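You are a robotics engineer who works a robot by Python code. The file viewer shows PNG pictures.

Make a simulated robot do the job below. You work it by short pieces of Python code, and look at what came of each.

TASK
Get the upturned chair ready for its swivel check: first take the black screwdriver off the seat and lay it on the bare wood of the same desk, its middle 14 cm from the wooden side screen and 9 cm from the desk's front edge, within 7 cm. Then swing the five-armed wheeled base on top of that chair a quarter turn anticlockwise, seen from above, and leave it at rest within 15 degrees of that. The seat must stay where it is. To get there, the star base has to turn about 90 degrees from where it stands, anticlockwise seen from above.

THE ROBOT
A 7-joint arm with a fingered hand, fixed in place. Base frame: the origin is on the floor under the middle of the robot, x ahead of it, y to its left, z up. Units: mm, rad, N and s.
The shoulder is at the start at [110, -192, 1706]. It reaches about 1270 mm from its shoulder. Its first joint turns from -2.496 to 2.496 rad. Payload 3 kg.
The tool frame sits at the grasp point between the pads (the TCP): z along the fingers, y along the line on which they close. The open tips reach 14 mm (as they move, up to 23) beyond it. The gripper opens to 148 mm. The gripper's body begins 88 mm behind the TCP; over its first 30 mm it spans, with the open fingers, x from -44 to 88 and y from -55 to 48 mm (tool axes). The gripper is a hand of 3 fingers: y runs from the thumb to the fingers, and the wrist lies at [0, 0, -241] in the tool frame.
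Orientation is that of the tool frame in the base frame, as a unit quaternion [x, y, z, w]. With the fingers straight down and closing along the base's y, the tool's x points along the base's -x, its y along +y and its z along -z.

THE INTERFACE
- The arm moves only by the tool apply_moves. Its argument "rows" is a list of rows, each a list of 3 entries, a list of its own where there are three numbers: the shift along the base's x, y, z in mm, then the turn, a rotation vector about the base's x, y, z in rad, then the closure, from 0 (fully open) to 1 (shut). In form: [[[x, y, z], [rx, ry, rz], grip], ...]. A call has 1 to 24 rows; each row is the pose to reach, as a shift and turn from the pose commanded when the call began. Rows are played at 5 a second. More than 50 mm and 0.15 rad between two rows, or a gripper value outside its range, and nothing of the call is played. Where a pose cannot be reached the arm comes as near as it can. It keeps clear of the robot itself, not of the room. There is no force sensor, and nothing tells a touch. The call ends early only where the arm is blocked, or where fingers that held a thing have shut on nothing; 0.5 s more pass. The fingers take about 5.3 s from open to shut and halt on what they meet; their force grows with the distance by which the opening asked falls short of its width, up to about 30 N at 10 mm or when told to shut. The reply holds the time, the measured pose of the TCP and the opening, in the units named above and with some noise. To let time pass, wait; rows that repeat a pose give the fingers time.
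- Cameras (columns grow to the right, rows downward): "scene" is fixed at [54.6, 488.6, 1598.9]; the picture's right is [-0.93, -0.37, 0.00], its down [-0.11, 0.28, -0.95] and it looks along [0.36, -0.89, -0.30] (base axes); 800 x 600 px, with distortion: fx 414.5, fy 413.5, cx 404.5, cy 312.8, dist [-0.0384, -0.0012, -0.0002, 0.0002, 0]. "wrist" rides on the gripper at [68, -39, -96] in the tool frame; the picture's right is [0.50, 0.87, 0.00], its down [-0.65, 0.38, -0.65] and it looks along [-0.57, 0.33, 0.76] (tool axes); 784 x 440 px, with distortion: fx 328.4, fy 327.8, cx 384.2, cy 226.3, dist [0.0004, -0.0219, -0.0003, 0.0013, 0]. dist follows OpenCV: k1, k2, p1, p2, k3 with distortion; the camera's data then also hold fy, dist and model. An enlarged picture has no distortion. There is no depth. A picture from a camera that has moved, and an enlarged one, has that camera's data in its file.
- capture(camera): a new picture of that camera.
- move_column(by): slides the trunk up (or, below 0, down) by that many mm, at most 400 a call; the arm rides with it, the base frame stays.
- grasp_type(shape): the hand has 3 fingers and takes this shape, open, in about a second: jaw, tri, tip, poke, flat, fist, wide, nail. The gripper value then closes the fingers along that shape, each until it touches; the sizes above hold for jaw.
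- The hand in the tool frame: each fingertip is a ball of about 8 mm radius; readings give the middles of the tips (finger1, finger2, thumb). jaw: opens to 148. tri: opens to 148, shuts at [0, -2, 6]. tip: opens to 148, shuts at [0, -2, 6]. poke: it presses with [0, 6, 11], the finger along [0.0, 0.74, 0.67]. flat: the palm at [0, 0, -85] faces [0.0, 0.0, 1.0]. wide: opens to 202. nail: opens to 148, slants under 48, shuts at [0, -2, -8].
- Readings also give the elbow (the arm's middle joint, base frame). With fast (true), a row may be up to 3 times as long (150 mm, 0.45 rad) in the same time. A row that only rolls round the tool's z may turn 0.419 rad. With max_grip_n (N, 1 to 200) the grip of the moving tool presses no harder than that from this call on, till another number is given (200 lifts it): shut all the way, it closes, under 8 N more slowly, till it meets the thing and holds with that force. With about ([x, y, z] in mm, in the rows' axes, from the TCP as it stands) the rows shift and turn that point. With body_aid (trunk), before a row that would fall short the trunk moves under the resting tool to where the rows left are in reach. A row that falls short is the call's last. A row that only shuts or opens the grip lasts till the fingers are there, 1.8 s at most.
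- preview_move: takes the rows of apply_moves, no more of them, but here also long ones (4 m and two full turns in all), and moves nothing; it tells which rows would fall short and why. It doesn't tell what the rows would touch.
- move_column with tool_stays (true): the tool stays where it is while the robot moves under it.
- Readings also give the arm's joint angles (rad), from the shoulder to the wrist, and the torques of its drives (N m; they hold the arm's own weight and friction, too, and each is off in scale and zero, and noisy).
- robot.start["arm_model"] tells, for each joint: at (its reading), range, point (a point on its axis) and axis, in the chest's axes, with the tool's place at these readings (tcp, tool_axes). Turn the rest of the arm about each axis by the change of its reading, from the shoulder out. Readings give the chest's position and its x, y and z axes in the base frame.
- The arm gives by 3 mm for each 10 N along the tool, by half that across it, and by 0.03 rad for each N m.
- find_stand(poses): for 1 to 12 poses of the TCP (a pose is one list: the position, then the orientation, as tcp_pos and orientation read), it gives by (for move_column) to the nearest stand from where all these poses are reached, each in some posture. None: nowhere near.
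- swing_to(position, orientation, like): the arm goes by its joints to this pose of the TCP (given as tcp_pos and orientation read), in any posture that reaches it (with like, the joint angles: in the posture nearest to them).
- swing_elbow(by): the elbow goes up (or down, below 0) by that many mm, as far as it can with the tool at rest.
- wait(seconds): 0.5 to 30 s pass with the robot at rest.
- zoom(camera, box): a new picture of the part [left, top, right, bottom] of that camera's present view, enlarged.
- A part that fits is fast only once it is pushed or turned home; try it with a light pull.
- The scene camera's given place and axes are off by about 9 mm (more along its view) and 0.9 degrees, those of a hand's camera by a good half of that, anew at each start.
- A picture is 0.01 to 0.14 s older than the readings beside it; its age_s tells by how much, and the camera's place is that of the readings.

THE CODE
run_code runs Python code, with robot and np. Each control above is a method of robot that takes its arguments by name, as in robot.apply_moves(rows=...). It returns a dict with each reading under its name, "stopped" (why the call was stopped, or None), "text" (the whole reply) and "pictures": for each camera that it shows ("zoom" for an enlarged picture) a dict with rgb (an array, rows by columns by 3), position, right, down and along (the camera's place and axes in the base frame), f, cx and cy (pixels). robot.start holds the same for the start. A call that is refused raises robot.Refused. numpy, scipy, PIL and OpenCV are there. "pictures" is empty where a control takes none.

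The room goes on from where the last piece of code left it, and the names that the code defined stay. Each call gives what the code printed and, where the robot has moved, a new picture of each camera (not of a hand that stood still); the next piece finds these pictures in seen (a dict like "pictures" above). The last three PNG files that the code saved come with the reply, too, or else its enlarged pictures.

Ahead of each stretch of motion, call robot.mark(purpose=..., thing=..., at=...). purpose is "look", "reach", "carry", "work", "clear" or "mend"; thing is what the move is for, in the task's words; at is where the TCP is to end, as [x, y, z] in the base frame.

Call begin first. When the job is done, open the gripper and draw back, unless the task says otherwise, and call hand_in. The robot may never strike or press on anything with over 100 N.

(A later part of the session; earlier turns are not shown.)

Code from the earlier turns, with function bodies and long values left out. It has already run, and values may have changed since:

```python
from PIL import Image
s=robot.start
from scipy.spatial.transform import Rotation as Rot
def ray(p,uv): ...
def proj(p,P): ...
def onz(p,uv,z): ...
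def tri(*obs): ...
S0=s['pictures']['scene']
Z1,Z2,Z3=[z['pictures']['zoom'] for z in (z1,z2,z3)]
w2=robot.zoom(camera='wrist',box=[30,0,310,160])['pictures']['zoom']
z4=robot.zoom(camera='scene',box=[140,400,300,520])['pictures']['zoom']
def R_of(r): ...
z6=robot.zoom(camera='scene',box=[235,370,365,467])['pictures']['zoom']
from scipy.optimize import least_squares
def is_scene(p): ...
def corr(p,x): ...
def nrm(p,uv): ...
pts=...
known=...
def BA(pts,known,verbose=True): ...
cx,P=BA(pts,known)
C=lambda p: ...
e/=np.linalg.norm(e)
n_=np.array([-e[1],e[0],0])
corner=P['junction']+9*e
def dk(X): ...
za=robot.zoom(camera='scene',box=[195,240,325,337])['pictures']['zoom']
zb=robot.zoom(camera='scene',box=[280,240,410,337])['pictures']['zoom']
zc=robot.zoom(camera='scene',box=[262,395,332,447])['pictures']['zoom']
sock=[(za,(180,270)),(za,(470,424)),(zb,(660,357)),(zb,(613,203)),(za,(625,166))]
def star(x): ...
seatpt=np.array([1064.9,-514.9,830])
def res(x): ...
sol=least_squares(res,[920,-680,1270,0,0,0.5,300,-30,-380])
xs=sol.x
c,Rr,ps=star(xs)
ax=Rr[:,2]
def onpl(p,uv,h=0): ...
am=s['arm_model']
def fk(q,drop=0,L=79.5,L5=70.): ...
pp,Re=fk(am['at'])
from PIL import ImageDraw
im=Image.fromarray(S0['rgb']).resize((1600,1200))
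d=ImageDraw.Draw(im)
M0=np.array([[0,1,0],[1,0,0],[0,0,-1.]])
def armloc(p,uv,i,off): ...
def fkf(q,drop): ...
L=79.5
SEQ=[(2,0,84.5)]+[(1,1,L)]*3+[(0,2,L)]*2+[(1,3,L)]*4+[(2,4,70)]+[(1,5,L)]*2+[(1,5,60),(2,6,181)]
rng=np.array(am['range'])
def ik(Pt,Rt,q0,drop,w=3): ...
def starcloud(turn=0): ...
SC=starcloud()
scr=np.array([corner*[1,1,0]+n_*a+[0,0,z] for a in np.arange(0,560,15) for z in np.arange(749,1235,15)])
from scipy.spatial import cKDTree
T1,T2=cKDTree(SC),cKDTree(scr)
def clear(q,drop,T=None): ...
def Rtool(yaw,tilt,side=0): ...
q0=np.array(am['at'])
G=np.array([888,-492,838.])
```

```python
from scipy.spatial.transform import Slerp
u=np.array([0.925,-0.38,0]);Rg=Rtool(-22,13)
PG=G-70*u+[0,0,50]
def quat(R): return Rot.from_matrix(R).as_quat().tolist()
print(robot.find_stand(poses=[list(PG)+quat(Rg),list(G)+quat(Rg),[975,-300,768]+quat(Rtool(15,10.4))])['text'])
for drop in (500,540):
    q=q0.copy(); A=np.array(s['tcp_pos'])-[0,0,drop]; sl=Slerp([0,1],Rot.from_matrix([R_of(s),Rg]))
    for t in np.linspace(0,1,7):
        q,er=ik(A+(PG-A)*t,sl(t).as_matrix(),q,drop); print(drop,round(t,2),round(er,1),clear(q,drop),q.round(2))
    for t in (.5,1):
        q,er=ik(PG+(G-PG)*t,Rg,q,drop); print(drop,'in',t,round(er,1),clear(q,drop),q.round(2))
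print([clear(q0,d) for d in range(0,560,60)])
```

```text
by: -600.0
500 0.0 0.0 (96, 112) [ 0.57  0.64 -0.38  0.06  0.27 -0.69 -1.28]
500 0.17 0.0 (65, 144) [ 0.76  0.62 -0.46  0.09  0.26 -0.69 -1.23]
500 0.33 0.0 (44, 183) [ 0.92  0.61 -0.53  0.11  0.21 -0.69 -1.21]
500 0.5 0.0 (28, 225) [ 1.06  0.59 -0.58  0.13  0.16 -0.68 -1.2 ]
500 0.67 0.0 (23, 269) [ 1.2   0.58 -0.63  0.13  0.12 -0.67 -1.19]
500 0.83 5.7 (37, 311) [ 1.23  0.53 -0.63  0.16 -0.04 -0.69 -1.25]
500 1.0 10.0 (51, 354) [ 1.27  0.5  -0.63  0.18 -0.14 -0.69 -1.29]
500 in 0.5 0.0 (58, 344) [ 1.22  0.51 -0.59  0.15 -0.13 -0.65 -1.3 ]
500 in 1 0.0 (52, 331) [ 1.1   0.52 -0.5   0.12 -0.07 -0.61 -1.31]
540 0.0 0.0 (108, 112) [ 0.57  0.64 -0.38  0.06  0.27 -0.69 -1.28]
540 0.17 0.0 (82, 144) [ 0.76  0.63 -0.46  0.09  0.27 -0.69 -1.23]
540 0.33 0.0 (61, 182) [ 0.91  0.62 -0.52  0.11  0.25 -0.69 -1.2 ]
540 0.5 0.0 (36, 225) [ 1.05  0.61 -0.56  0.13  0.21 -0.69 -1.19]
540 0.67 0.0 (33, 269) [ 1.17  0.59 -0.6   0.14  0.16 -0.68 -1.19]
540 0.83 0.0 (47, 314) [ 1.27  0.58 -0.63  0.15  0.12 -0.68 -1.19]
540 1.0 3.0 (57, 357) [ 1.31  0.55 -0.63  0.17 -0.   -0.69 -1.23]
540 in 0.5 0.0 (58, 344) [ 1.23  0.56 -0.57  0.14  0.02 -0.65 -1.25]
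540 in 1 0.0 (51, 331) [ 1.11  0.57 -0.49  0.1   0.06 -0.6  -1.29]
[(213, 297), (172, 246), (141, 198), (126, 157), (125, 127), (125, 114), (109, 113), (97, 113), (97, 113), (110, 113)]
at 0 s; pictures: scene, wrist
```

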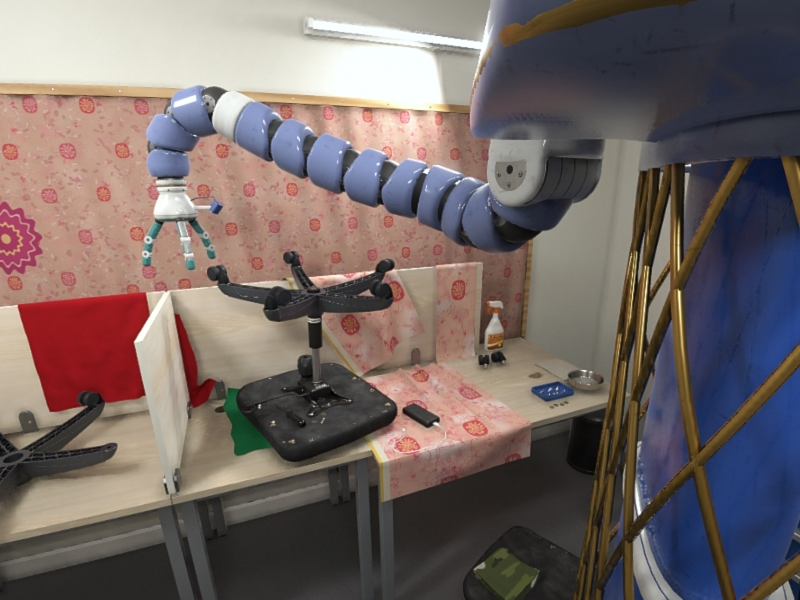

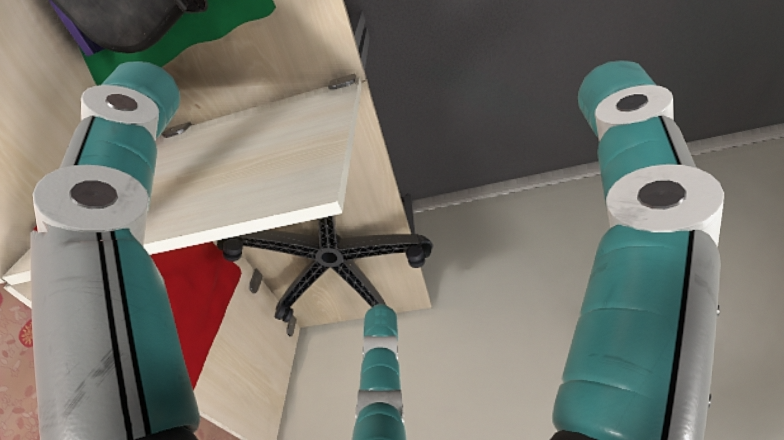

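```python
robot.mark(purpose='reach',thing='black screwdriver',at=[888,-492,838])
r=robot.move_column(by=-400);print(r['text'])
if r['stopped'] is None:
    r=robot.move_column(by=-170);print(r['text'])
```

```text
clock: 5.3
tcp_pos: [890.9, -165.4, 1046.0]
orientation: [0.0, 1.0, 0.001, -0.001]
finger_gap: 148.0
shape: jaw
fingertips: [[71.0, 40.3, 6.3], [-71.2, 41.5, 6.9], [0.6, -81.2, 5.6]]
joint angles: [0.571, 0.642, -0.38, 0.063, 0.278, -0.689, -1.278]
joint torques: [-0.55, 18.52, 4.25, 5.36, 0.05, -0.3, -0.15]
elbow: [640.6, -237.6, 1292.1]
trunk travel left (down, up): [-424.0, 466.0]
chest position: [2.6, -1.1, 1220.3]
chest axes: [[1.0, 0.0, -0.0024], [0.0, 1.0, 0.0015], [0.0024, -0.0015, 1.0]]
clock: 7.9
tcp_pos: [890.4, -166.1, 875.1]
orientation: [0.0, 1.0, 0.001, -0.001]
finger_gap: 148.0
shape: jaw
fingertips: [[71.0, 40.3, 6.3], [-71.2, 41.5, 6.9], [0.6, -81.2, 5.6]]
joint angles: [0.571, 0.642, -0.38, 0.063, 0.278, -0.688, -1.278]
joint torques: [0.02, 18.39, 4.14, 4.2, -0.11, -0.41, -0.13]
elbow: [642.4, -237.2, 1122.9]
trunk travel left (down, up): [-254.0, 636.0]
chest position: [3.2, -1.3, 1048.8]
chest axes: [[1.0, -0.0001, -0.0023], [0.0001, 1.0, 0.0015], [0.0023, -0.0015, 1.0]]
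at 8 s; pictures: scene, wrist
```

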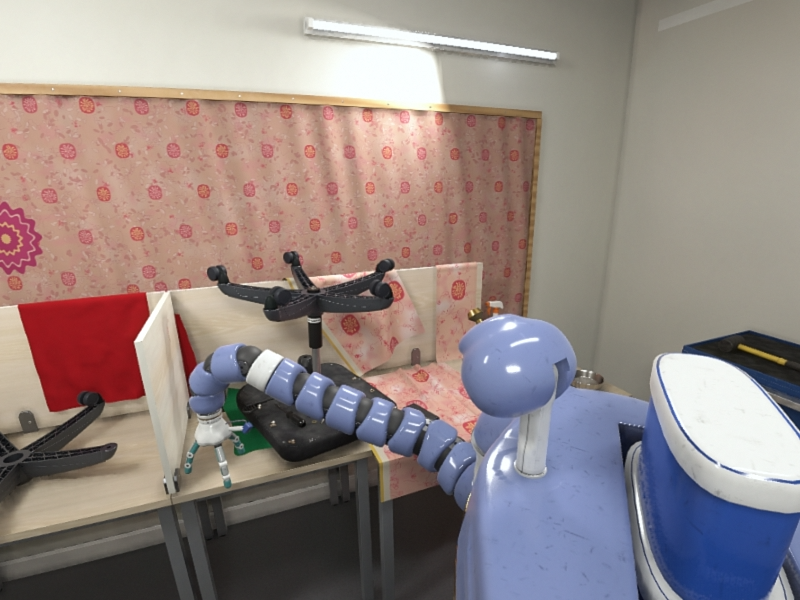

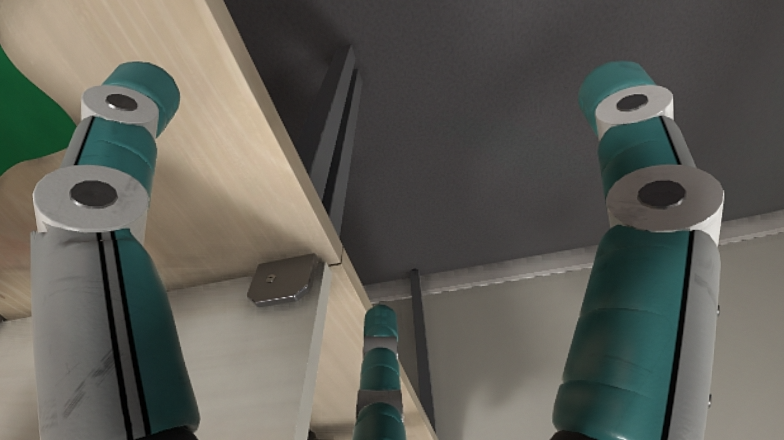

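```python
r1=r;W1=seen['wrist']
z9=robot.zoom(camera='scene',box=[150,400,280,497])['pictures']['zoom']
w4=robot.zoom(camera='wrist',box=[220,220,400,320])['pictures']['zoom']
tips1=[np.array(r['tcp_pos'])+R_of(r)@np.array(t) for t in [[71,41,6],[-71,41,6],[0,-82,6]]]
print([proj(C(z9),t).round(0) for t in tips1])
print([proj(C(w4),P[k]).round(0) for k in ('junction','clamp')])
def mkrows(P0,R0,poses):
    return [[(np.array(Pp)-P0).tolist(),Rot.from_matrix(Rp@R0.T).as_rotvec().tolist(),float(g)] for Pp,Rp,g in poses]
Pc,Rc=np.array([890.6,-165.9,875.4]),R_of(r)
PG=G-65*u+[0,0,48]
sl=Slerp([0,1],Rot.from_matrix([Rc,Rg]))
N=12; ts=[(1-np.cos(np.pi*(i+1)/N))/2 for i in range(N)]
poses=[(Pc+(PG-Pc)*t,sl(t).as_matrix(),0.42*(i+1)/N) for i,t in enumerate(ts)]
print(robot.preview_move(rows=mkrows(Pc,Rc,poses))['text'])
q=np.array(r['joint angles'])
for Pp,Rp,g in poses:
    q,er=ik(Pp,Rp,q,572); print(Pp.round(0),round(er,1),clear(q,572),q.round(2))
```

```text
[array([486., 516.]), array([247., 433.]), array([569., 312.])]
[array([528., 200.]), array([233., 270.])]
every row is in reach
fingertips at the last pose, as now bent (base frame): [[779.0, -402.0, 864.0], [907.0, -454.0, 897.0], [797.0, -542.0, 881.0]]
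[ 890. -171.  876.] 0.0 (120, 115) [ 0.59  0.64 -0.39  0.07  0.27 -0.69 -1.28]
[ 886. -186.  876.] 0.0 (112, 124) [ 0.64  0.64 -0.41  0.07  0.28 -0.69 -1.26]
[ 881. -210.  877.] 0.0 (101, 139) [ 0.73  0.64 -0.44  0.08  0.28 -0.69 -1.24]
[ 875. -241.  878.] 0.0 (84, 162) [ 0.83  0.63 -0.48  0.09  0.28 -0.69 -1.22]
[ 867. -278.  879.] 0.0 (61, 191) [ 0.93  0.63 -0.51  0.11  0.27 -0.69 -1.2 ]
[ 859. -317.  881.] 0.0 (43, 224) [ 1.03  0.62 -0.54  0.12  0.25 -0.69 -1.19]
[ 851. -356.  882.] 0.0 (38, 258) [ 1.11  0.61 -0.57  0.13  0.22 -0.69 -1.19]
[ 844. -392.  883.] 0.0 (44, 290) [ 1.18  0.61 -0.58  0.14  0.2  -0.69 -1.19]
[ 837. -423.  884.] 0.0 (51, 317) [ 1.24  0.6  -0.59  0.15  0.18 -0.68 -1.19]
[ 832. -447.  885.] 0.0 (55, 338) [ 1.28  0.6  -0.6   0.15  0.16 -0.68 -1.19]
[ 829. -462.  886.] 0.0 (58, 351) [ 1.3   0.6  -0.6   0.15  0.15 -0.68 -1.19]
[ 828. -467.  886.] 0.0 (59, 356) [ 1.31  0.59 -0.6   0.15  0.15 -0.68 -1.19]
at 8 s; pictures: scene, wrist, 023_zoom.png, 024_zoom.png
```

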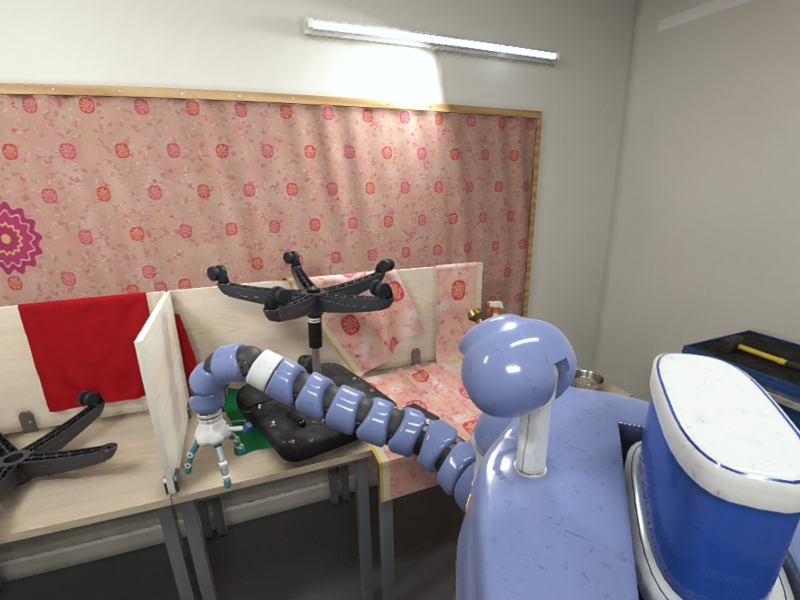

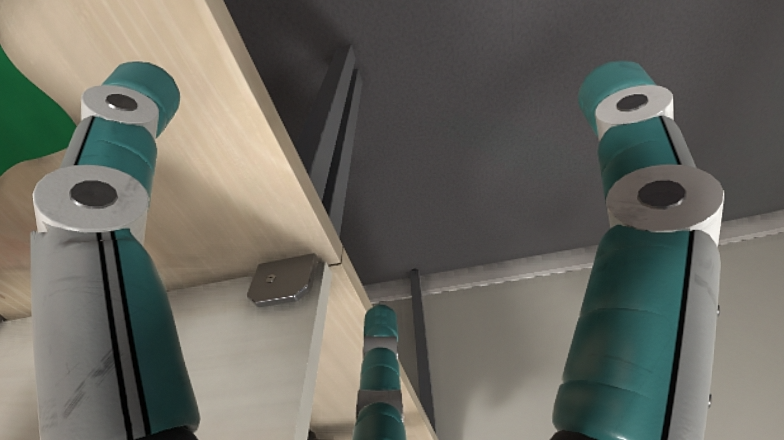

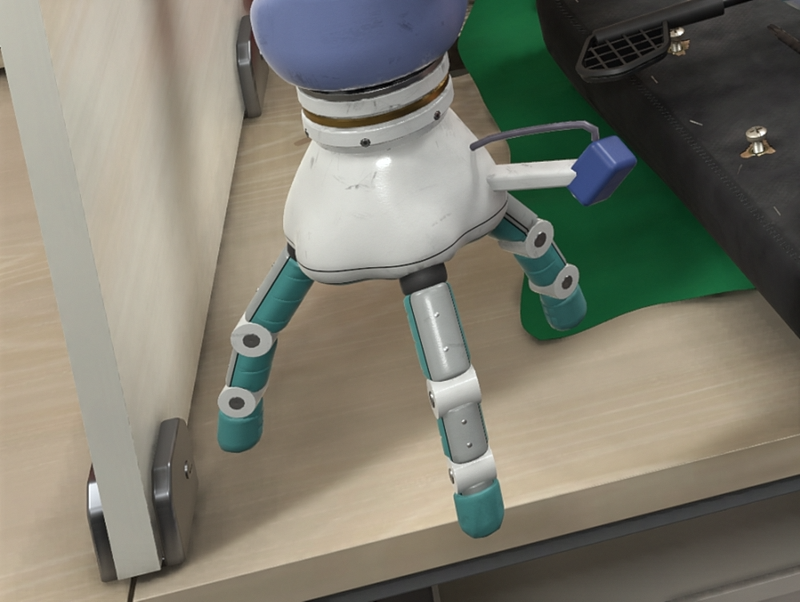

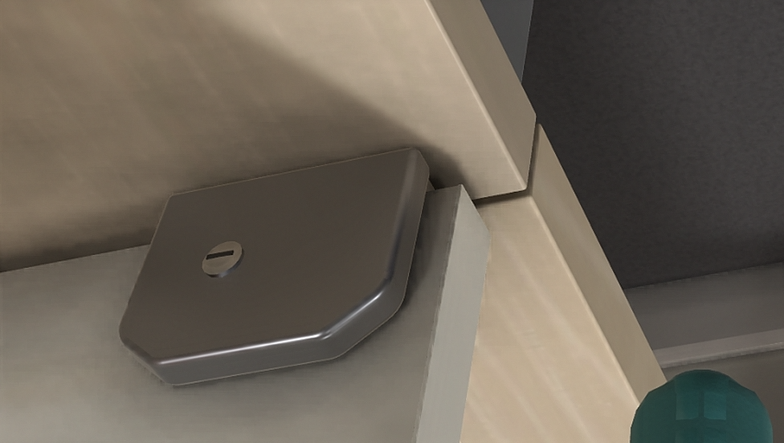

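```python
pts['junction'].append((w4,(528,192))); pts['clamp'].append((w4,(221,256)))
known+=[(z9,(482,517),tips1[0],2.5),(z9,(239,433),tips1[1],2.5),(z9,(567,313),tips1[2],2.5)]
cx,P=BA(pts,known)
robot.mark(purpose='reach',thing='black screwdriver',at=[888,-492,838])
r=robot.apply_moves(rows=mkrows(Pc,Rc,poses));print(r['text'],r['stopped'])
Pc,Rc=PG.copy(),Rg.copy()
```

```text
cost 6.694808211790859 scene [-0.09 -0.95  0.12] [-6.5 -2.5 -8.2] wrist [ 0.05 -0.01 -0.23] [2.2 0.4 1.8]
junction [1054.1 -118.6  747.6] [0.4, 1.6, 1.3]
cloth [1020.7 -346.2  748.1] [1.4, 1.4]
scrR [1051.4 -133.4 1228.6] [0.6, 0.6]
scrL [1064.7 -122.  1227.9] [0.1, 0.1]
clamp [1078.8 -175.7  772.9] [1.0, 0.7, 0.7]
clamp2 [1387.7 -483.2  772.9] [0.1, 0.1]
knot [1310.7 -444.4  747.5] [0.8, 0.8]
screwL [1064.8 -518.   839.8] [0.0, 0.0]
clock: 11.6
tcp_pos: [826.5, -466.1, 887.7]
orientation: [0.19, 0.975, -0.023, 0.111]
finger_gap: 85.1
shape: jaw
fingertips: [[43.7, 25.0, 5.8], [-44.7, 24.9, 6.0], [1.2, -50.5, 6.1]]
joint angles: [1.323, 0.604, -0.607, 0.15, 0.175, -0.675, -1.183]
joint torques: [0.31, 12.52, 3.76, 4.2, -0.28, -0.1, -0.16]
elbow: [518.5, -447.8, 1085.9]
joints allow a turn about the tool's z of: [4.189, -1.745]
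trunk travel left (down, up): [-254.0, 636.0]
chest position: [1.0, -2.2, 1049.5]
chest axes: [[1.0, 0.0, -0.0017], [0.0, 1.0, 0.0024], [0.0017, -0.0024, 1.0]] None
at 12 s; pictures: scene, wrist
```

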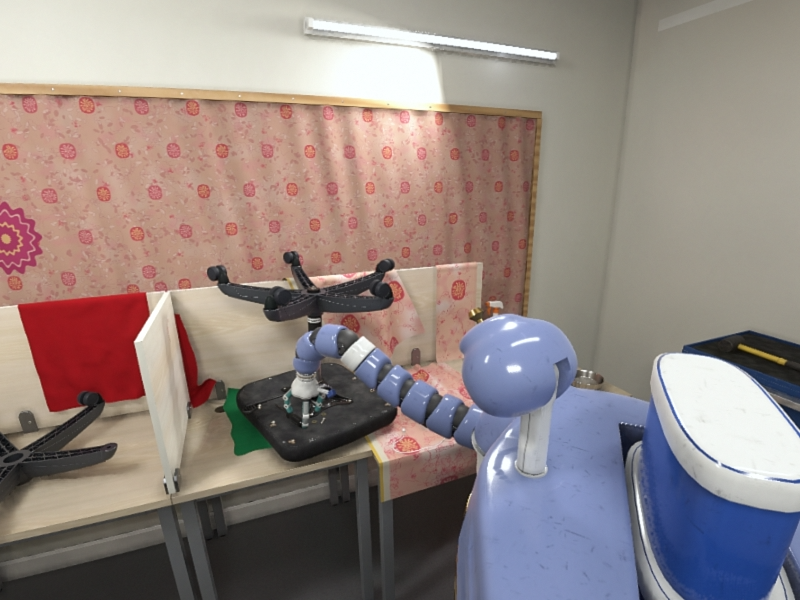

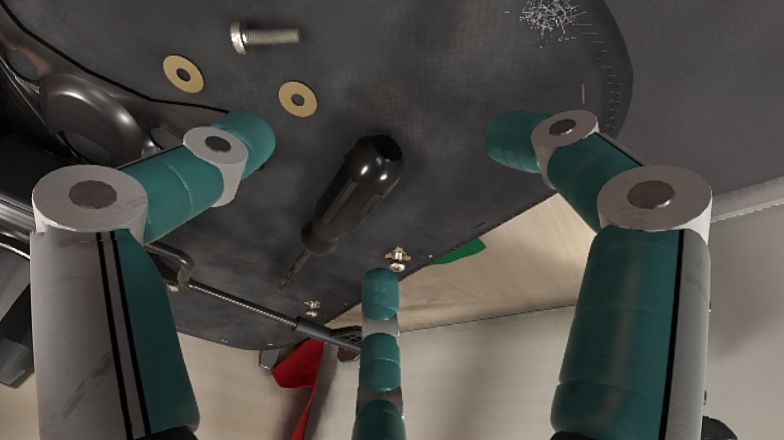

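```python
r2=r;W2=seen['wrist']
w5=robot.zoom(camera='wrist',box=[240,120,460,330])['pictures']['zoom']
w6=robot.zoom(camera='wrist',box=[280,125,430,265])['pictures']['zoom']
z10=robot.zoom(camera='scene',box=[235,370,365,467])['pictures']['zoom']
```

```text
at 12 s; pictures: 029_zoom.png, 030_zoom.png, 031_zoom.png
```

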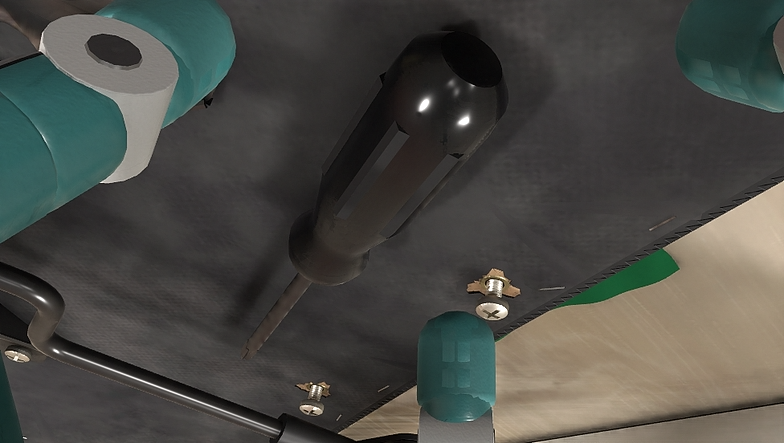

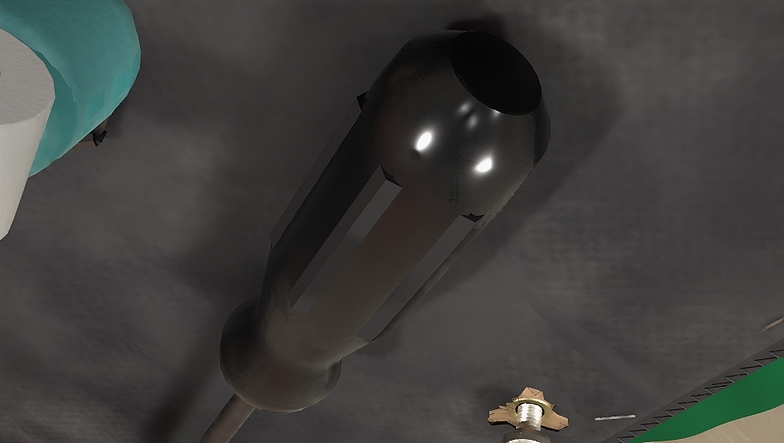

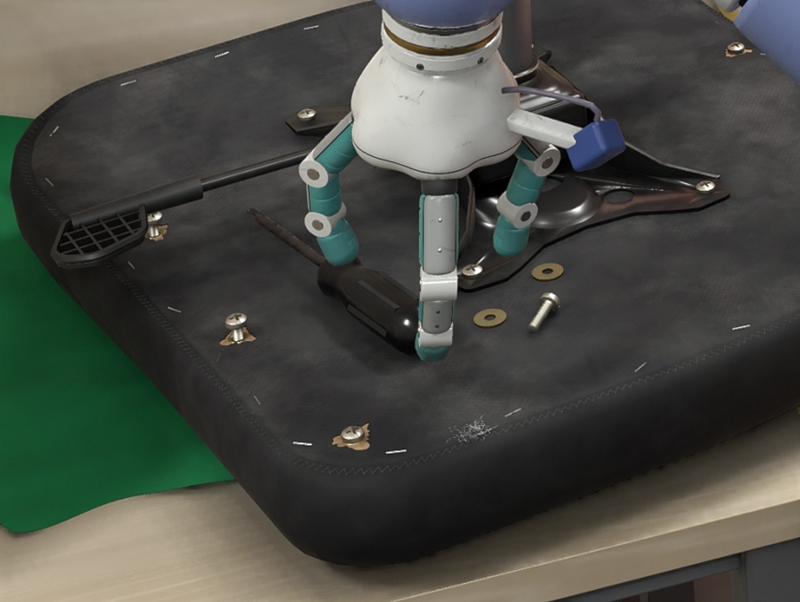

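```python
pts['butt']=[(zc,(481,342)),(w6,(496,72))]
pts['tip']=[(zc,(148,108)),(w5,(244,359))]
pts['wash']=[(zc,(597,306)),(W2,(297.5,99))]
pts['wash2']=[(zc,(704,220)),(W2,(183,74))]
pts['scrB']=[(zc,(125,306)),(w5,(492,313))]
pts['scrBbase']=[(zc,(128,346)),(w5,(495,282))]
pts['screwL'].append((w5,(311,410)))
pts['plateBL']=[(z6,(306,113)),(w5,(17,355))]
pts['cloth'].append((w5,(679,266)))
tips2=[np.array(r['tcp_pos'])+R_of(r)@np.array(t) for t in r['fingertips']]
print([proj(C(z10),t).round(0) for t in tips2])
cx,P=BA(pts,known)
print([proj(C(z10),t).round(0) for t in tips2],[proj(C(W2),t).round(0) for t in tips2])
a=P['tip']-P['butt'];print(np.linalg.norm(a),np.degrees(np.arctan2(a[1],a[0])),np.degrees(a[2]/np.linalg.norm(a)));a/=np.linalg.norm(a)
def raxis(p,uv):
    o,d=ray(C(p),uv); A=np.stack([a,-d],1); t=np.linalg.lstsq(A,o-P['butt'],rcond=None)[0]; return round(t[0],1),round(np.linalg.norm(P['butt']+a*t[0]-o-d*t[1]),1)
for uv in [(372,85),(534,172),(315,170),(455,258),(270,245),(380,338),(260,295),(222,360),(338,380)]: print(uv,raxis(w6,uv))
for uv in [(475,277),(405,345),(390,222),(332,290),(340,188),(285,258)]: print(uv,raxis(zc,uv))
```

```text
[array([431., 343.]), array([341., 249.]), array([508., 244.])]
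cost 8.570528126105295 scene [-0.2  -0.79  0.14] [-9.5 -4.4 -8.8] wrist [ 0.08 -0.05  0.  ] [2.2 0.6 2.4]
junction [1053.9 -118.7  747.7] [0.4, 1.1, 0.7]
cloth [1017.8 -343.9  749. ] [1.6, 1.7, 1.0]
scrR [1051.1 -133.7 1228.6] [0.8, 0.8]
scrL [1064.5 -122.2 1227.9] [0.2, 0.2]
clamp [1078.7 -175.8  772.6] [1.1, 0.9, 1.2]
clamp2 [1385.2 -483.2  772.5] [0.2, 0.2]
knot [1308.2 -444.   747.6] [0.8, 0.8]
screwL [1062.9 -517.2  839.4] [0.1, 0.1, 0.1]
butt [ 832.3 -468.6  842.5] [0.2, 0.2]
tip [1015.2 -543.8  839.9] [0.2, 0.2]
wash [ 824.  -514.4  829.4] [0.1, 0.1]
wash2 [ 821.2 -567.8  829.5] [0.0, 0.0]
scrB [ 943.3 -446.6  840.2] [0.3, 0.3]
scrBbase [ 944.1 -446.6  826.6] [0.2, 0.2]
plateBL [1070.4 -666.4  832.6] [0.2, 0.2]
[array([430., 342.]), array([341., 247.]), array([507., 242.])] [array([514., 143.]), array([382., 288.]), array([254., 141.])]
197.77634396147047 -22.333732761742237 -0.7517012048884512
(372, 85) (np.float64(15.6), np.float64(14.2))
(534, 172) (np.float64(9.2), np.float64(14.1))
(315, 170) (np.float64(38.6), np.float64(14.6))
(455, 258) (np.float64(35.0), np.float64(13.9))
(270, 245) (np.float64(62.6), np.float64(14.2))
(380, 338) (np.float64(65.5), np.float64(13.4))
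(260, 295) (np.float64(78.1), np.float64(10.6))
(222, 360) (np.float64(106.0), np.float64(9.6))
(338, 380) (np.float64(85.4), np.float64(12.6))
(475, 277) (np.float64(18.4), np.float64(13.8))
(405, 345) (np.float64(25.9), np.float64(12.9))
(390, 222) (np.float64(65.3), np.float64(13.0))
(332, 290) (np.float64(68.2), np.float64(12.4))
(340, 188) (np.float64(94.3), np.float64(12.8))
(285, 258) (np.float64(95.3), np.float64(12.8))
at 12 s; pictures: none, as the robot has not moved
```

```python
FL,FR,BL=[onz(C(z6),uv,833.5) for uv in [(471,270),(706,186),(306,113)]]
SA=onz(C(z6),(352,434),832); SA2=onz(C(Z1),(683,228),832)
SB=P['scrBbase'];SB2=onz(C(Z1),(627,180),828.5)
print(FL,FR,BL,SA,SA2,SB,SB2)
for A_,B_ in [(FL,FR),(SA,SA2),(SB,SB2)]:
    m=(A_+B_)/2; nn=(B_-A_)*[1,1,0];nn/=np.linalg.norm(nn)
    o,d=ray(C(z6),(507,72)); X=o+d*((m-o)@nn)/(d@nn); print(np.degrees(np.arctan2(nn[1],nn[0])),X.round(1))
    if A_ is FL: colb=X
def res(x):
    c,Rr,ps=star(x); a=Rr[:,2]; r=[]
    for (p,uv),X in zip(sock,ps): r.append((proj(C(p),X)-uv)/2)
    r.append((proj(C(za),c+a*x[7])-(730,321))/2)
    r.append((c+a*x[8]-colb))
    return np.concatenate(r)
sol=least_squares(res,xs);xs=sol.x
c,Rr,ps=star(xs);ax=Rr[:,2]
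print(sol.cost,xs.round(3),ax,np.degrees(xs[5]));print(np.round(ps))
SC=starcloud();T1=cKDTree(SC)
qn=np.array(r['joint angles']);print(clear(qn,572))
for tilt in (3,5,6,7,9):
    Rt=Rtool(-22.3,tilt); Gt=P['butt']+43*a+Rt@[0,7.3,-6]
    q,er=ik(Gt,Rt,qn,572); print(tilt,Gt.round(1),round(er,1),clear(q,572),q.round(2))
```

```text
[ 858.56478036 -546.16782085  833.5       ] [ 781.31676126 -681.17607205  833.5       ] [1069.70597354 -665.74667235  833.5       ] [ 824.34022419 -391.78972819  832.        ] [ 640.74612706 -714.57528575  832.        ] [ 944.05061827 -446.57743902  826.56510006] [ 743.99391686 -790.58270041  828.5       ]
-119.77700626658824 [ 909.6 -665.   893.9]
-119.63037027352824 [ 895.8 -646.   905.5]
-120.18019691689976 [ 899.1 -650.6  902.7]
0.282332955389461 [ 8.935330e+02 -6.662140e+02  1.273863e+03  3.000000e-03 -4.200000e-02
  5.190000e-01  2.990970e+02 -2.943200e+01 -3.803040e+02] [-0.0423091  -0.00340975  0.99909875] 29.7529359289222
[[1153. -518. 1285.]
 [ 833. -373. 1272.]
 [ 596. -634. 1261.]
 [ 771. -939. 1268.]
 [1115. -867. 1283.]]
(50, 356)
3 [ 874.6 -478.1  848. ] 0.1 (10, 325) [ 0.88  0.63 -0.33  0.04  0.21 -0.64 -1.33]
5 [ 874.4 -478.   848. ] 0.0 (16, 326) [ 0.95  0.63 -0.38  0.05  0.22 -0.63 -1.31]
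6 [ 874.3 -478.   847.9] 0.0 (20, 327) [ 0.98  0.63 -0.4   0.05  0.22 -0.63 -1.29]
7 [ 874.2 -478.   847.9] 0.0 (23, 327) [ 1.01  0.63 -0.42  0.06  0.22 -0.63 -1.28]
9 [ 874.  -477.9  847.9] 0.0 (31, 328) [ 1.07  0.62 -0.46  0.07  0.21 -0.62 -1.26]
at 12 s; pictures: none, as the robot has not moved
```

```python
Rg2=Rtool(-22.3,8); G2=P['butt']+43*a+Rg2@[0,7.3,-6]+[0,0,0.5]
Pc=np.array(r['tcp_pos'])
sl=Slerp([0,1],Rot.from_matrix([Rc,Rg2]))
poses=[]
for th,tz,g in [(0.2,0.08,.44),(0.5,0.25,.46),(0.78,0.48,.48),(0.94,0.72,.5),(1,0.92,.5),(1,1,.52)]:
    Pp=Pc+(G2-Pc)*[th,th,tz]; poses.append((Pp,sl(tz).as_matrix(),g))
q=qn
for Pp,Rp,g in poses:
    q,er=ik(Pp,Rp,q,572); print(Pp.round(0),round(er,1),clear(q,572))
pv=robot.preview_move(rows=mkrows(Pc,Rc,poses))['text'];print(pv)
assert pv.startswith('every row')
robot.mark(purpose='reach',thing='black screwdriver',at=G2.round().tolist())
r=robot.apply_moves(rows=mkrows(Pc,Rc,poses));print(r['text'],r['stopped'])
Pc,Rc=G2.copy(),Rg2.copy()
def tipsw(r): return np.array([np.array(r['tcp_pos'])+R_of(r)@np.array(t) for t in r['fingertips']])
lat=np.cross([0,0,1],a)
print([(((t-P['butt'])@a).round(1),((t-P['butt'])@lat).round(1),t[2].round(1)) for t in tipsw(r)])
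z11=robot.zoom(camera='scene',box=[235,370,365,467])['pictures']['zoom']
```

```text
[ 836. -468.  885.] 0.0 (47, 351)
[ 850. -472.  878.] 0.0 (39, 343)
[ 864. -475.  869.] 0.0 (31, 335)
[ 871. -477.  859.] 0.0 (26, 330)
[ 874. -478.  852.] 0.0 (25, 328)
[ 874. -478.  848.] 0.0 (26, 328)
every row is in reach
fingertips at the last pose, as now bent (base frame): [[844.0, -438.0, 835.0], [925.0, -471.0, 847.0], [856.0, -524.0, 841.0]]
clock: 13.3
tcp_pos: [874.7, -478.6, 848.5]
orientation: [0.192, 0.979, -0.011, 0.068]
finger_gap: 70.1
shape: jaw
fingertips: [[35.9, 20.4, 4.7], [-36.8, 21.6, 6.1], [-0.3, -44.2, 6.3]]
joint angles: [1.028, 0.609, -0.435, 0.08, 0.178, -0.639, -1.274]
joint torques: [-0.66, 10.15, 1.81, -1.16, 0.04, -0.96, -0.17]
elbow: [579.4, -437.6, 1093.2]
joints allow a turn about the tool's z of: [4.189, -1.745]
trunk travel left (down, up): [-254.0, 636.0]
chest position: [1.9, -2.5, 1055.3]
chest axes: [[1.0, 0.0001, -0.0016], [-0.0001, 1.0, 0.0022], [0.0016, -0.0022, 1.0]] None
[(np.float64(8.1), np.float64(27.2), np.float64(839.0)), (np.float64(80.1), np.float64(28.6), np.float64(847.6)), (np.float64(44.3), np.float64(-37.3), np.float64(842.1))]
at 13 s; pictures: scene, wrist, 034_zoom.png
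```

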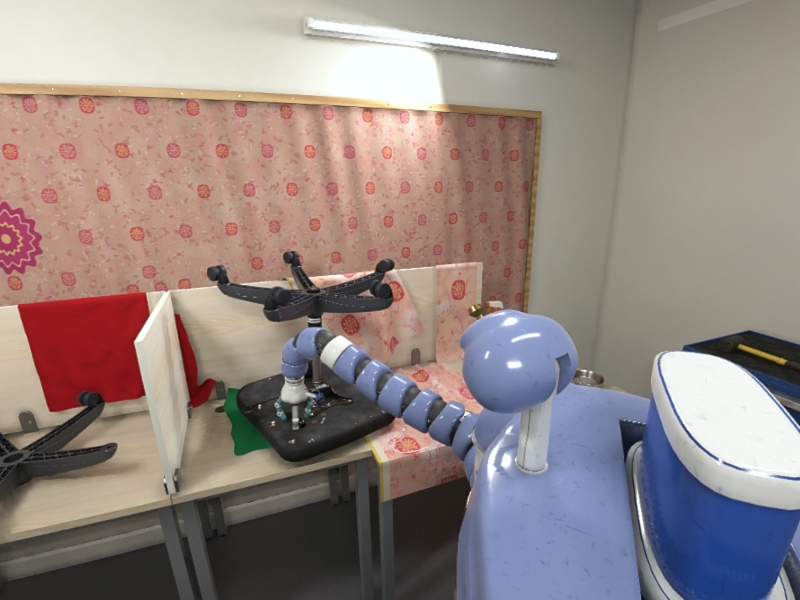

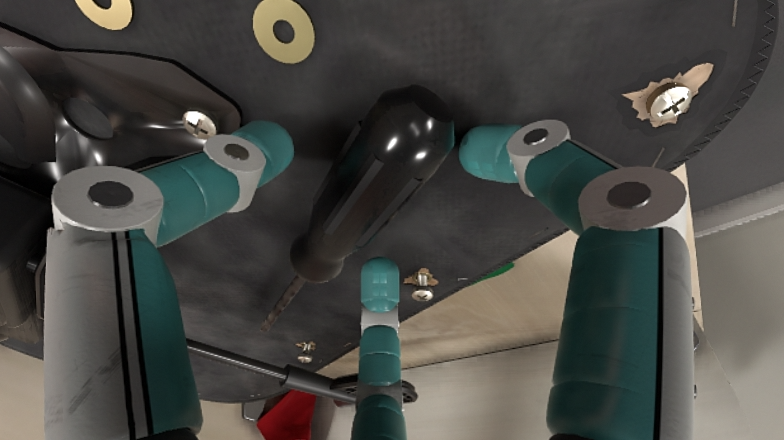

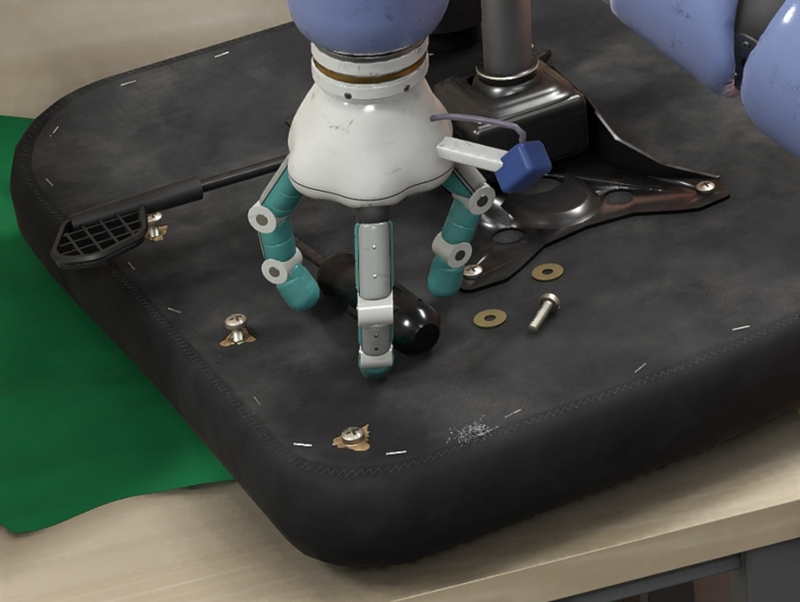

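```python
robot.mark(purpose='reach',thing='black screwdriver',at=G2.round().tolist())
r=robot.apply_moves(rows=[[[0,0,0],[0,0,0],1.0]],max_grip_n=14);print(r['text'],r['stopped'])
print([(((t-P['butt'])@a).round(1),((t-P['butt'])@lat).round(1),t[2].round(1)) for t in tipsw(r)])
z11=robot.zoom(camera='scene',box=[235,370,365,467])['pictures']['zoom']
```

```text
clock: 15.5
tcp_pos: [873.9, -478.6, 846.5]
orientation: [0.193, 0.979, -0.014, 0.07]
finger_gap: 36.9
shape: jaw
fingertips: [[18.9, 12.5, 3.3], [-18.9, 15.4, 4.4], [-0.2, -24.3, 5.1]]
joint angles: [1.04, 0.609, -0.443, 0.082, 0.173, -0.639, -1.269]
joint torques: [-0.08, 15.46, 2.2, 2.58, 0.08, -1.2, -0.12]
elbow: [575.4, -439.1, 1087.4]
joints allow a turn about the tool's z of: [4.189, -1.571]
trunk travel left (down, up): [-258.0, 632.0]
chest position: [2.3, -2.7, 1055.2]
chest axes: [[1.0, 0.0, -0.002], [0.0, 1.0, 0.0024], [0.002, -0.0024, 1.0]] None
[(np.float64(24.0), np.float64(19.1), np.float64(840.5)), (np.float64(61.5), np.float64(22.0), np.float64(844.8)), (np.float64(43.2), np.float64(-17.7), np.float64(841.5))]
at 15 s; pictures: scene, wrist, 037_zoom.png
```

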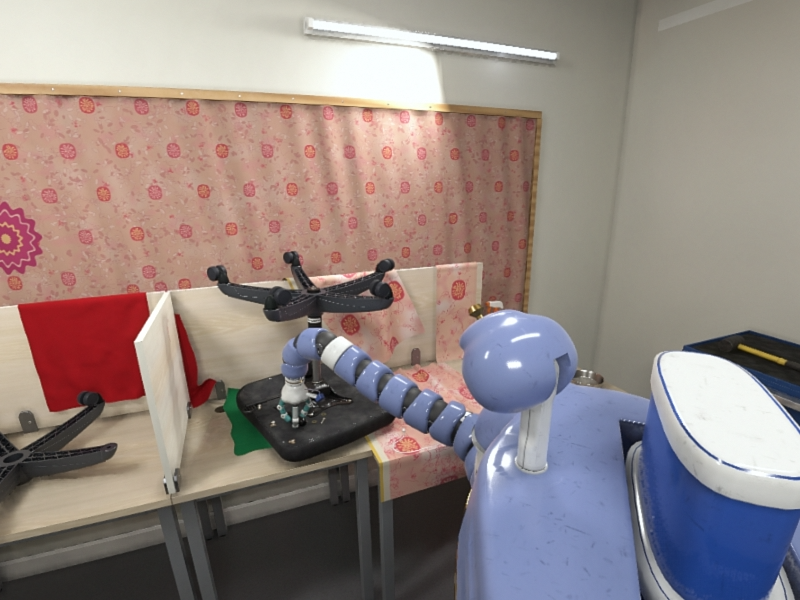

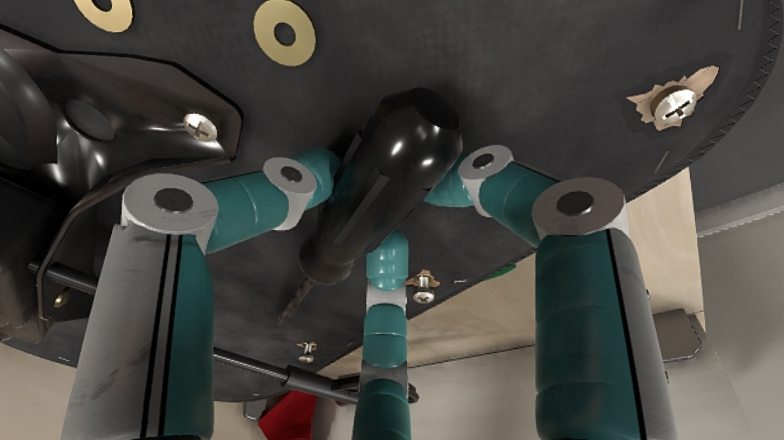

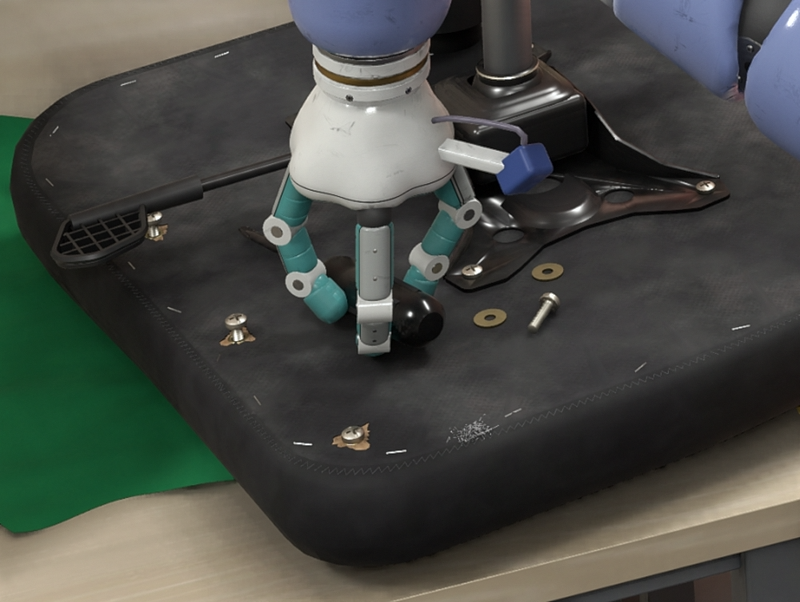

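```python
r3=r
w7=robot.zoom(camera='wrist',box=[250,70,490,340])['pictures']['zoom']
z12=robot.zoom(camera='scene',box=[262,395,332,447])['pictures']['zoom']
for nm,p in (('a.png',w7),('b.png',z12)):
    Image.fromarray((255*(p['rgb']/255.)**0.55).astype('uint8')).save(nm)
print([dk(onz(C(z4),uv,748.5)) for uv in [(478,255),(495,274),(540,260),(600,243),(665,232),(462,170),(467,120)]])
```

```text
[array([170., 163., 748.]), array([180., 136., 748.]), array([209., 140., 748.]), array([249., 144., 748.]), array([292., 139., 748.]), array([160., 276., 748.]), array([164., 346., 748.])]
at 15 s; pictures: a.png, b.png
```

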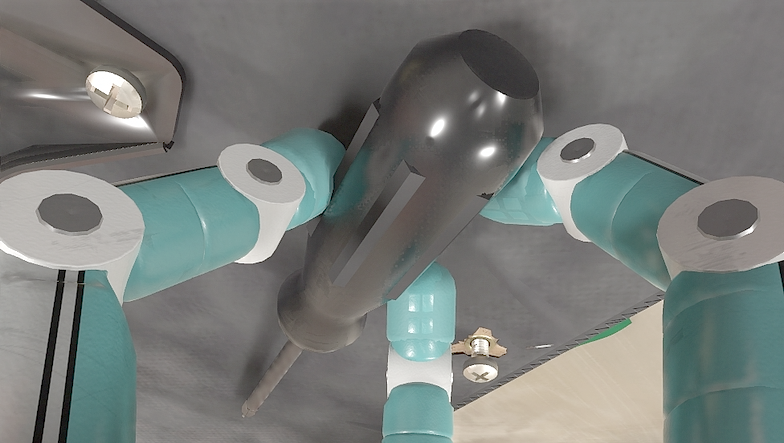

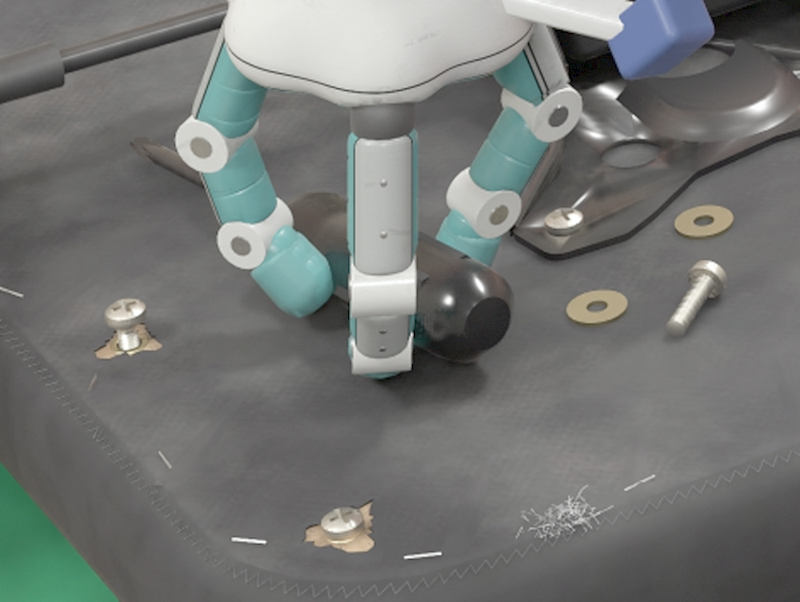

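```python
B3,e1=tri((C(z12),(488,324)),(C(w7),(499,64)));T3,e2=tri((C(z12),(132,141)),(C(w7),(244,418)))
print(B3,e1,T3,e2,np.linalg.norm(T3-B3))
Bh=R_of(r).T@(B3-r['tcp_pos']);Th=R_of(r).T@(T3-r['tcp_pos']);print(Bh,Th)
corner=P['junction']+9*e
q=np.array(r['joint angles'])
lift=[(G2+[0,0,6],Rtool(-22.3,9.5)),(G2-5*u+[0,0,16],Rtool(-22.3,12)),(G2-12*u+[0,3,28],Rtool(-22,15)),(G2-16*u+[2,14,36],Rtool(-21,17))]
for Pp,Rp in lift:
    q,er=ik(Pp,Rp,q,568); print(Pp.round(0),round(er,1),clear(q,568),(Pp+Rp@Bh).round(0),(Pp+Rp@Th).round(0),q.round(2))
for yaw in (10,20,30,40):
  for tilt in (8,12):
    Rp=Rtool(yaw,tilt); Pp=corner+140*e+90*n_-Rp@(Bh+Th)/2; Pp[2]=768
    q2,er=ik(Pp,Rp,q,568); print(yaw,tilt,Pp.round(0),round(er,1),clear(q2,568),dk(Pp+Rp@Bh),dk(Pp+Rp@Th),q2.round(2))
```

```text
[ 829.3 -468.9  849. ] [0.3, 0.3] [1014.9 -534.6  833.4] [0.8, 0.8] 197.50243036479327
[44.13107757 -7.95502455 -8.86936168] [-148.2942743     1.71302676   34.56130421]
[ 874. -478.  854.] 0.0 (29, 329) [ 829. -468.  856.] [1015. -534.  845.] [ 1.06  0.61 -0.46  0.09  0.16 -0.64 -1.26]
[ 869. -476.  864.] 0.0 (37, 332) [ 825. -466.  864.] [1011. -532.  861.] [ 1.13  0.6  -0.5   0.11  0.14 -0.65 -1.24]
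[ 863. -470.  876.] 0.0 (45, 334) [ 818. -461.  874.] [1005. -526.  881.] [ 1.21  0.59 -0.56  0.14  0.1  -0.65 -1.22]
[ 861. -458.  884.] 0.0 (49, 328) [ 817. -449.  880.] [1004. -511.  895.] [ 1.25  0.58 -0.59  0.15  0.08 -0.65 -1.21]
10 8 [ 960. -294.  768.] 0.1 (106, 142) [223.  37. 771.] [ 57. 143. 754.] [ 0.62  0.59 -0.32  0.03  0.13 -0.57 -1.69]
10 12 [ 959. -294.  768.] 0.1 (114, 148) [223.  37. 768.] [ 57. 143. 765.] [ 0.76  0.58 -0.41  0.05  0.14 -0.55 -1.65]
20 8 [ 961. -303.  768.] 0.1 (102, 149) [231.  53. 771.] [ 49. 127. 754.] [ 0.59  0.58 -0.29  0.03  0.15 -0.57 -1.9 ]
20 12 [ 961. -303.  768.] 0.1 (110, 154) [231.  52. 768.] [ 49. 128. 765.] [ 0.73  0.58 -0.38  0.05  0.17 -0.56 -1.86]
30 8 [ 965. -312.  768.] 0.2 (98, 153) [236.  69. 771.] [ 44. 111. 754.] [ 0.52  0.58 -0.23  0.03  0.16 -0.58 -2.12]
30 12 [ 965. -312.  768.] 0.1 (104, 159) [236.  69. 768.] [ 44. 111. 765.] [ 0.67  0.58 -0.32  0.04  0.2  -0.56 -2.08]
40 8 [ 970. -320.  768.] 0.3 (95, 156) [238.  86. 771.] [ 42.  94. 754.] [ 0.4   0.59 -0.14  0.02  0.16 -0.58 -2.36]
40 12 [ 970. -320.  768.] 0.2 (99, 162) [239.  86. 768.] [ 41.  94. 765.] [ 0.57  0.58 -0.24  0.04  0.22 -0.57 -2.31]
at 15 s; pictures: none, as the robot has not moved
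```

```python
print('sleeve end',tri((C(z6),(201,186)),(C(w5),(281,428))))
print('paddle root',tri((C(z6),(72,222)),(C(w2),(464,66))))
for z in (850,865,880):
    print(z,[onz(C(z6),uv,z).round(0) for uv in [(52,250),(62,266),(100,262),(146,236),(146,210),(201,186),(360,143)]])
    print('   ',[onz(C(w2),uv,z).round(0) for uv in [(490,76),(519,68),(510,30),(480,2)]])
print('seat edge',[onz(C(z6),uv,815).round(0) for uv in [(14,170),(60,275),(160,380),(260,480),(320,515),(420,505)]])
```

```text
sleeve end (array([1029.7, -523.1,  862.7]), [0.7, 0.7])
paddle root (array([1066.9, -459.8,  865.9]), [0.7, 0.7])
850 [array([1077., -451.,  850.]), array([1059., -440.,  850.]), array([1042., -451.,  850.]), array([1038., -484.,  850.]), array([1058., -507.,  850.]), array([1047., -542.,  850.]), array([ 992., -622.,  850.])]
    [array([1069., -449.,  850.]), array([1054., -432.,  850.]), array([1034., -442.,  850.]), array([1027., -463.,  850.])]
865 [array([1057., -432.,  865.]), array([1039., -421.,  865.]), array([1023., -433.,  865.]), array([1018., -464.,  865.]), array([1039., -487.,  865.]), array([1028., -521.,  865.]), array([ 973., -599.,  865.])]
    [array([1064., -444.,  865.]), array([1049., -427.,  865.]), array([1029., -437.,  865.]), array([1023., -457.,  865.])]
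880 [array([1037., -413.,  880.]), array([1020., -403.,  880.]), array([1003., -414.,  880.]), array([ 999., -445.,  880.]), array([1019., -467.,  880.]), array([1008., -501.,  880.]), array([ 955., -577.,  880.])]
    [array([1059., -439.,  880.]), array([1044., -422.,  880.]), array([1024., -431.,  880.]), array([1019., -451.,  880.])]
seat edge [array([1218., -561.,  815.]), array([1099., -475.,  815.]), array([ 970., -412.,  815.]), array([ 860., -361.,  815.]), array([ 813., -349.,  815.]), array([ 771., -375.,  815.])]
at 15 s; pictures: none, as the robot has not moved
```

```python
Rp_=Rtool(28,8.5); PL=corner+140*e+90*n_-Rp_@(Bh+Th)/2; PL[2]=767
way=[((874.3,-478,854),-22.3,9.5),((869,-476,864),-22.3,12),((863,-470,876),-22,15),((860,-452,883),-21.5,16),((858,-420,884),-20,16),((860,-385,884),-17,16),((868,-352,882),-11,16),((884,-326,876),-4,15),((905,-311,866),4,14),((928,-306,850),12,13),((948,-307,830),19,12),((960,-309,810),25,11),((PL[0],PL[1],793),28,10),((PL[0],PL[1],785),28,9.5)]
poses=[(np.array(p,float),Rtool(y,t),1.0) for p,y,t in way]
q=np.array(r['joint angles'])
for Pp,Rp,g in poses:
    q,er=ik(Pp,Rp,q,568); print(Pp.round(0),round(er,1),clear(q,568),(Pp+Rp@Th).round(0),(Pp+Rp@[80,-39,-90]).round(0))
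    assert clear(q,568)[0]>22
pv=robot.preview_move(rows=mkrows(Pc,Rc,poses+[(PL,Rp_,1)]))['text'];print(pv)
assert pv.startswith('every row')
robot.mark(purpose='carry',thing='black screwdriver',at=PL.round().tolist())
r=robot.apply_moves(rows=mkrows(Pc,Rc,poses));print(r['text'],r['stopped'])
Pc,Rc=poses[-1][0].copy(),poses[-1][1].copy()
w8=robot.zoom(camera='wrist',box=[250,70,490,340])['pictures']['zoom']
z13=robot.zoom(camera='scene',box=[165,405,295,502])['pictures']['zoom']
```

```text
[ 874. -478.  854.] 0.0 (29, 329) [1016. -534.  844.] [ 773. -479.  930.]
[ 869. -476.  864.] 0.0 (38, 332) [1011. -532.  861.] [ 764. -475.  935.]
[ 863. -470.  876.] 0.0 (46, 334) [1005. -525.  881.] [ 755. -468.  942.]
[ 860. -452.  883.] 0.0 (48, 324) [1002. -506.  891.] [ 751. -451.  947.]
[ 858. -420.  884.] 0.0 (52, 304) [1001. -470.  892.] [ 749. -422.  948.]
[ 860. -385.  884.] 0.5 (55, 278) [1006. -428.  892.] [ 751. -393.  948.]
[ 868. -352.  882.] 0.2 (56, 252) [1018. -379.  890.] [ 761. -371.  946.]
[ 884. -326.  876.] 0.0 (51, 223) [1036. -335.  881.] [ 781. -358.  942.]
[ 905. -311.  866.] 0.0 (48, 199) [1057. -299.  868.] [ 809. -357.  934.]
[ 928. -306.  850.] 0.0 (54, 180) [1077. -273.  850.] [ 840. -365.  920.]
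[ 948. -307.  830.] 0.0 (61, 166) [1091. -256.  827.] [ 869. -375.  901.]
[ 960. -309.  810.] 0.0 (68, 158) [1097. -243.  804.] [ 890. -385.  883.]
[ 964. -310.  793.] 0.0 (78, 155) [1097. -237.  785.] [ 899. -389.  868.]
[ 964. -310.  785.] 0.0 (84, 155) [1097. -237.  775.] [ 900. -389.  861.]
every row is in reach
fingertips at the last pose, as now bent (base frame): [[942.0, -308.0, 760.0], [974.0, -287.0, 764.0], [976.0, -331.0, 761.0]]
clock: 18.9
tcp_pos: [967.2, -308.5, 783.6]
orientation: [-0.24, 0.967, 0.022, 0.081]
finger_gap: 35.7
shape: jaw
fingertips: [[19.7, 10.6, 3.9], [-19.0, 13.8, 4.5], [0.3, -25.1, 5.8]]
joint angles: [0.565, 0.583, -0.26, 0.044, 0.176, -0.585, -2.063]
joint torques: [0.19, 24.93, 2.51, 6.05, 0.14, 0.06, -0.08]
elbow: [659.6, -329.6, 1052.9]
joints allow a turn about the tool's z of: [5.061, -0.873]
trunk travel left (down, up): [-258.0, 632.0]
chest position: [2.2, -2.4, 1056.2]
chest axes: [[1.0, 0.0001, -0.0025], [-0.0001, 1.0, 0.0019], [0.0025, -0.0019, 1.0]] None
at 19 s; pictures: scene, wrist, 043_zoom.png, 044_zoom.png
```

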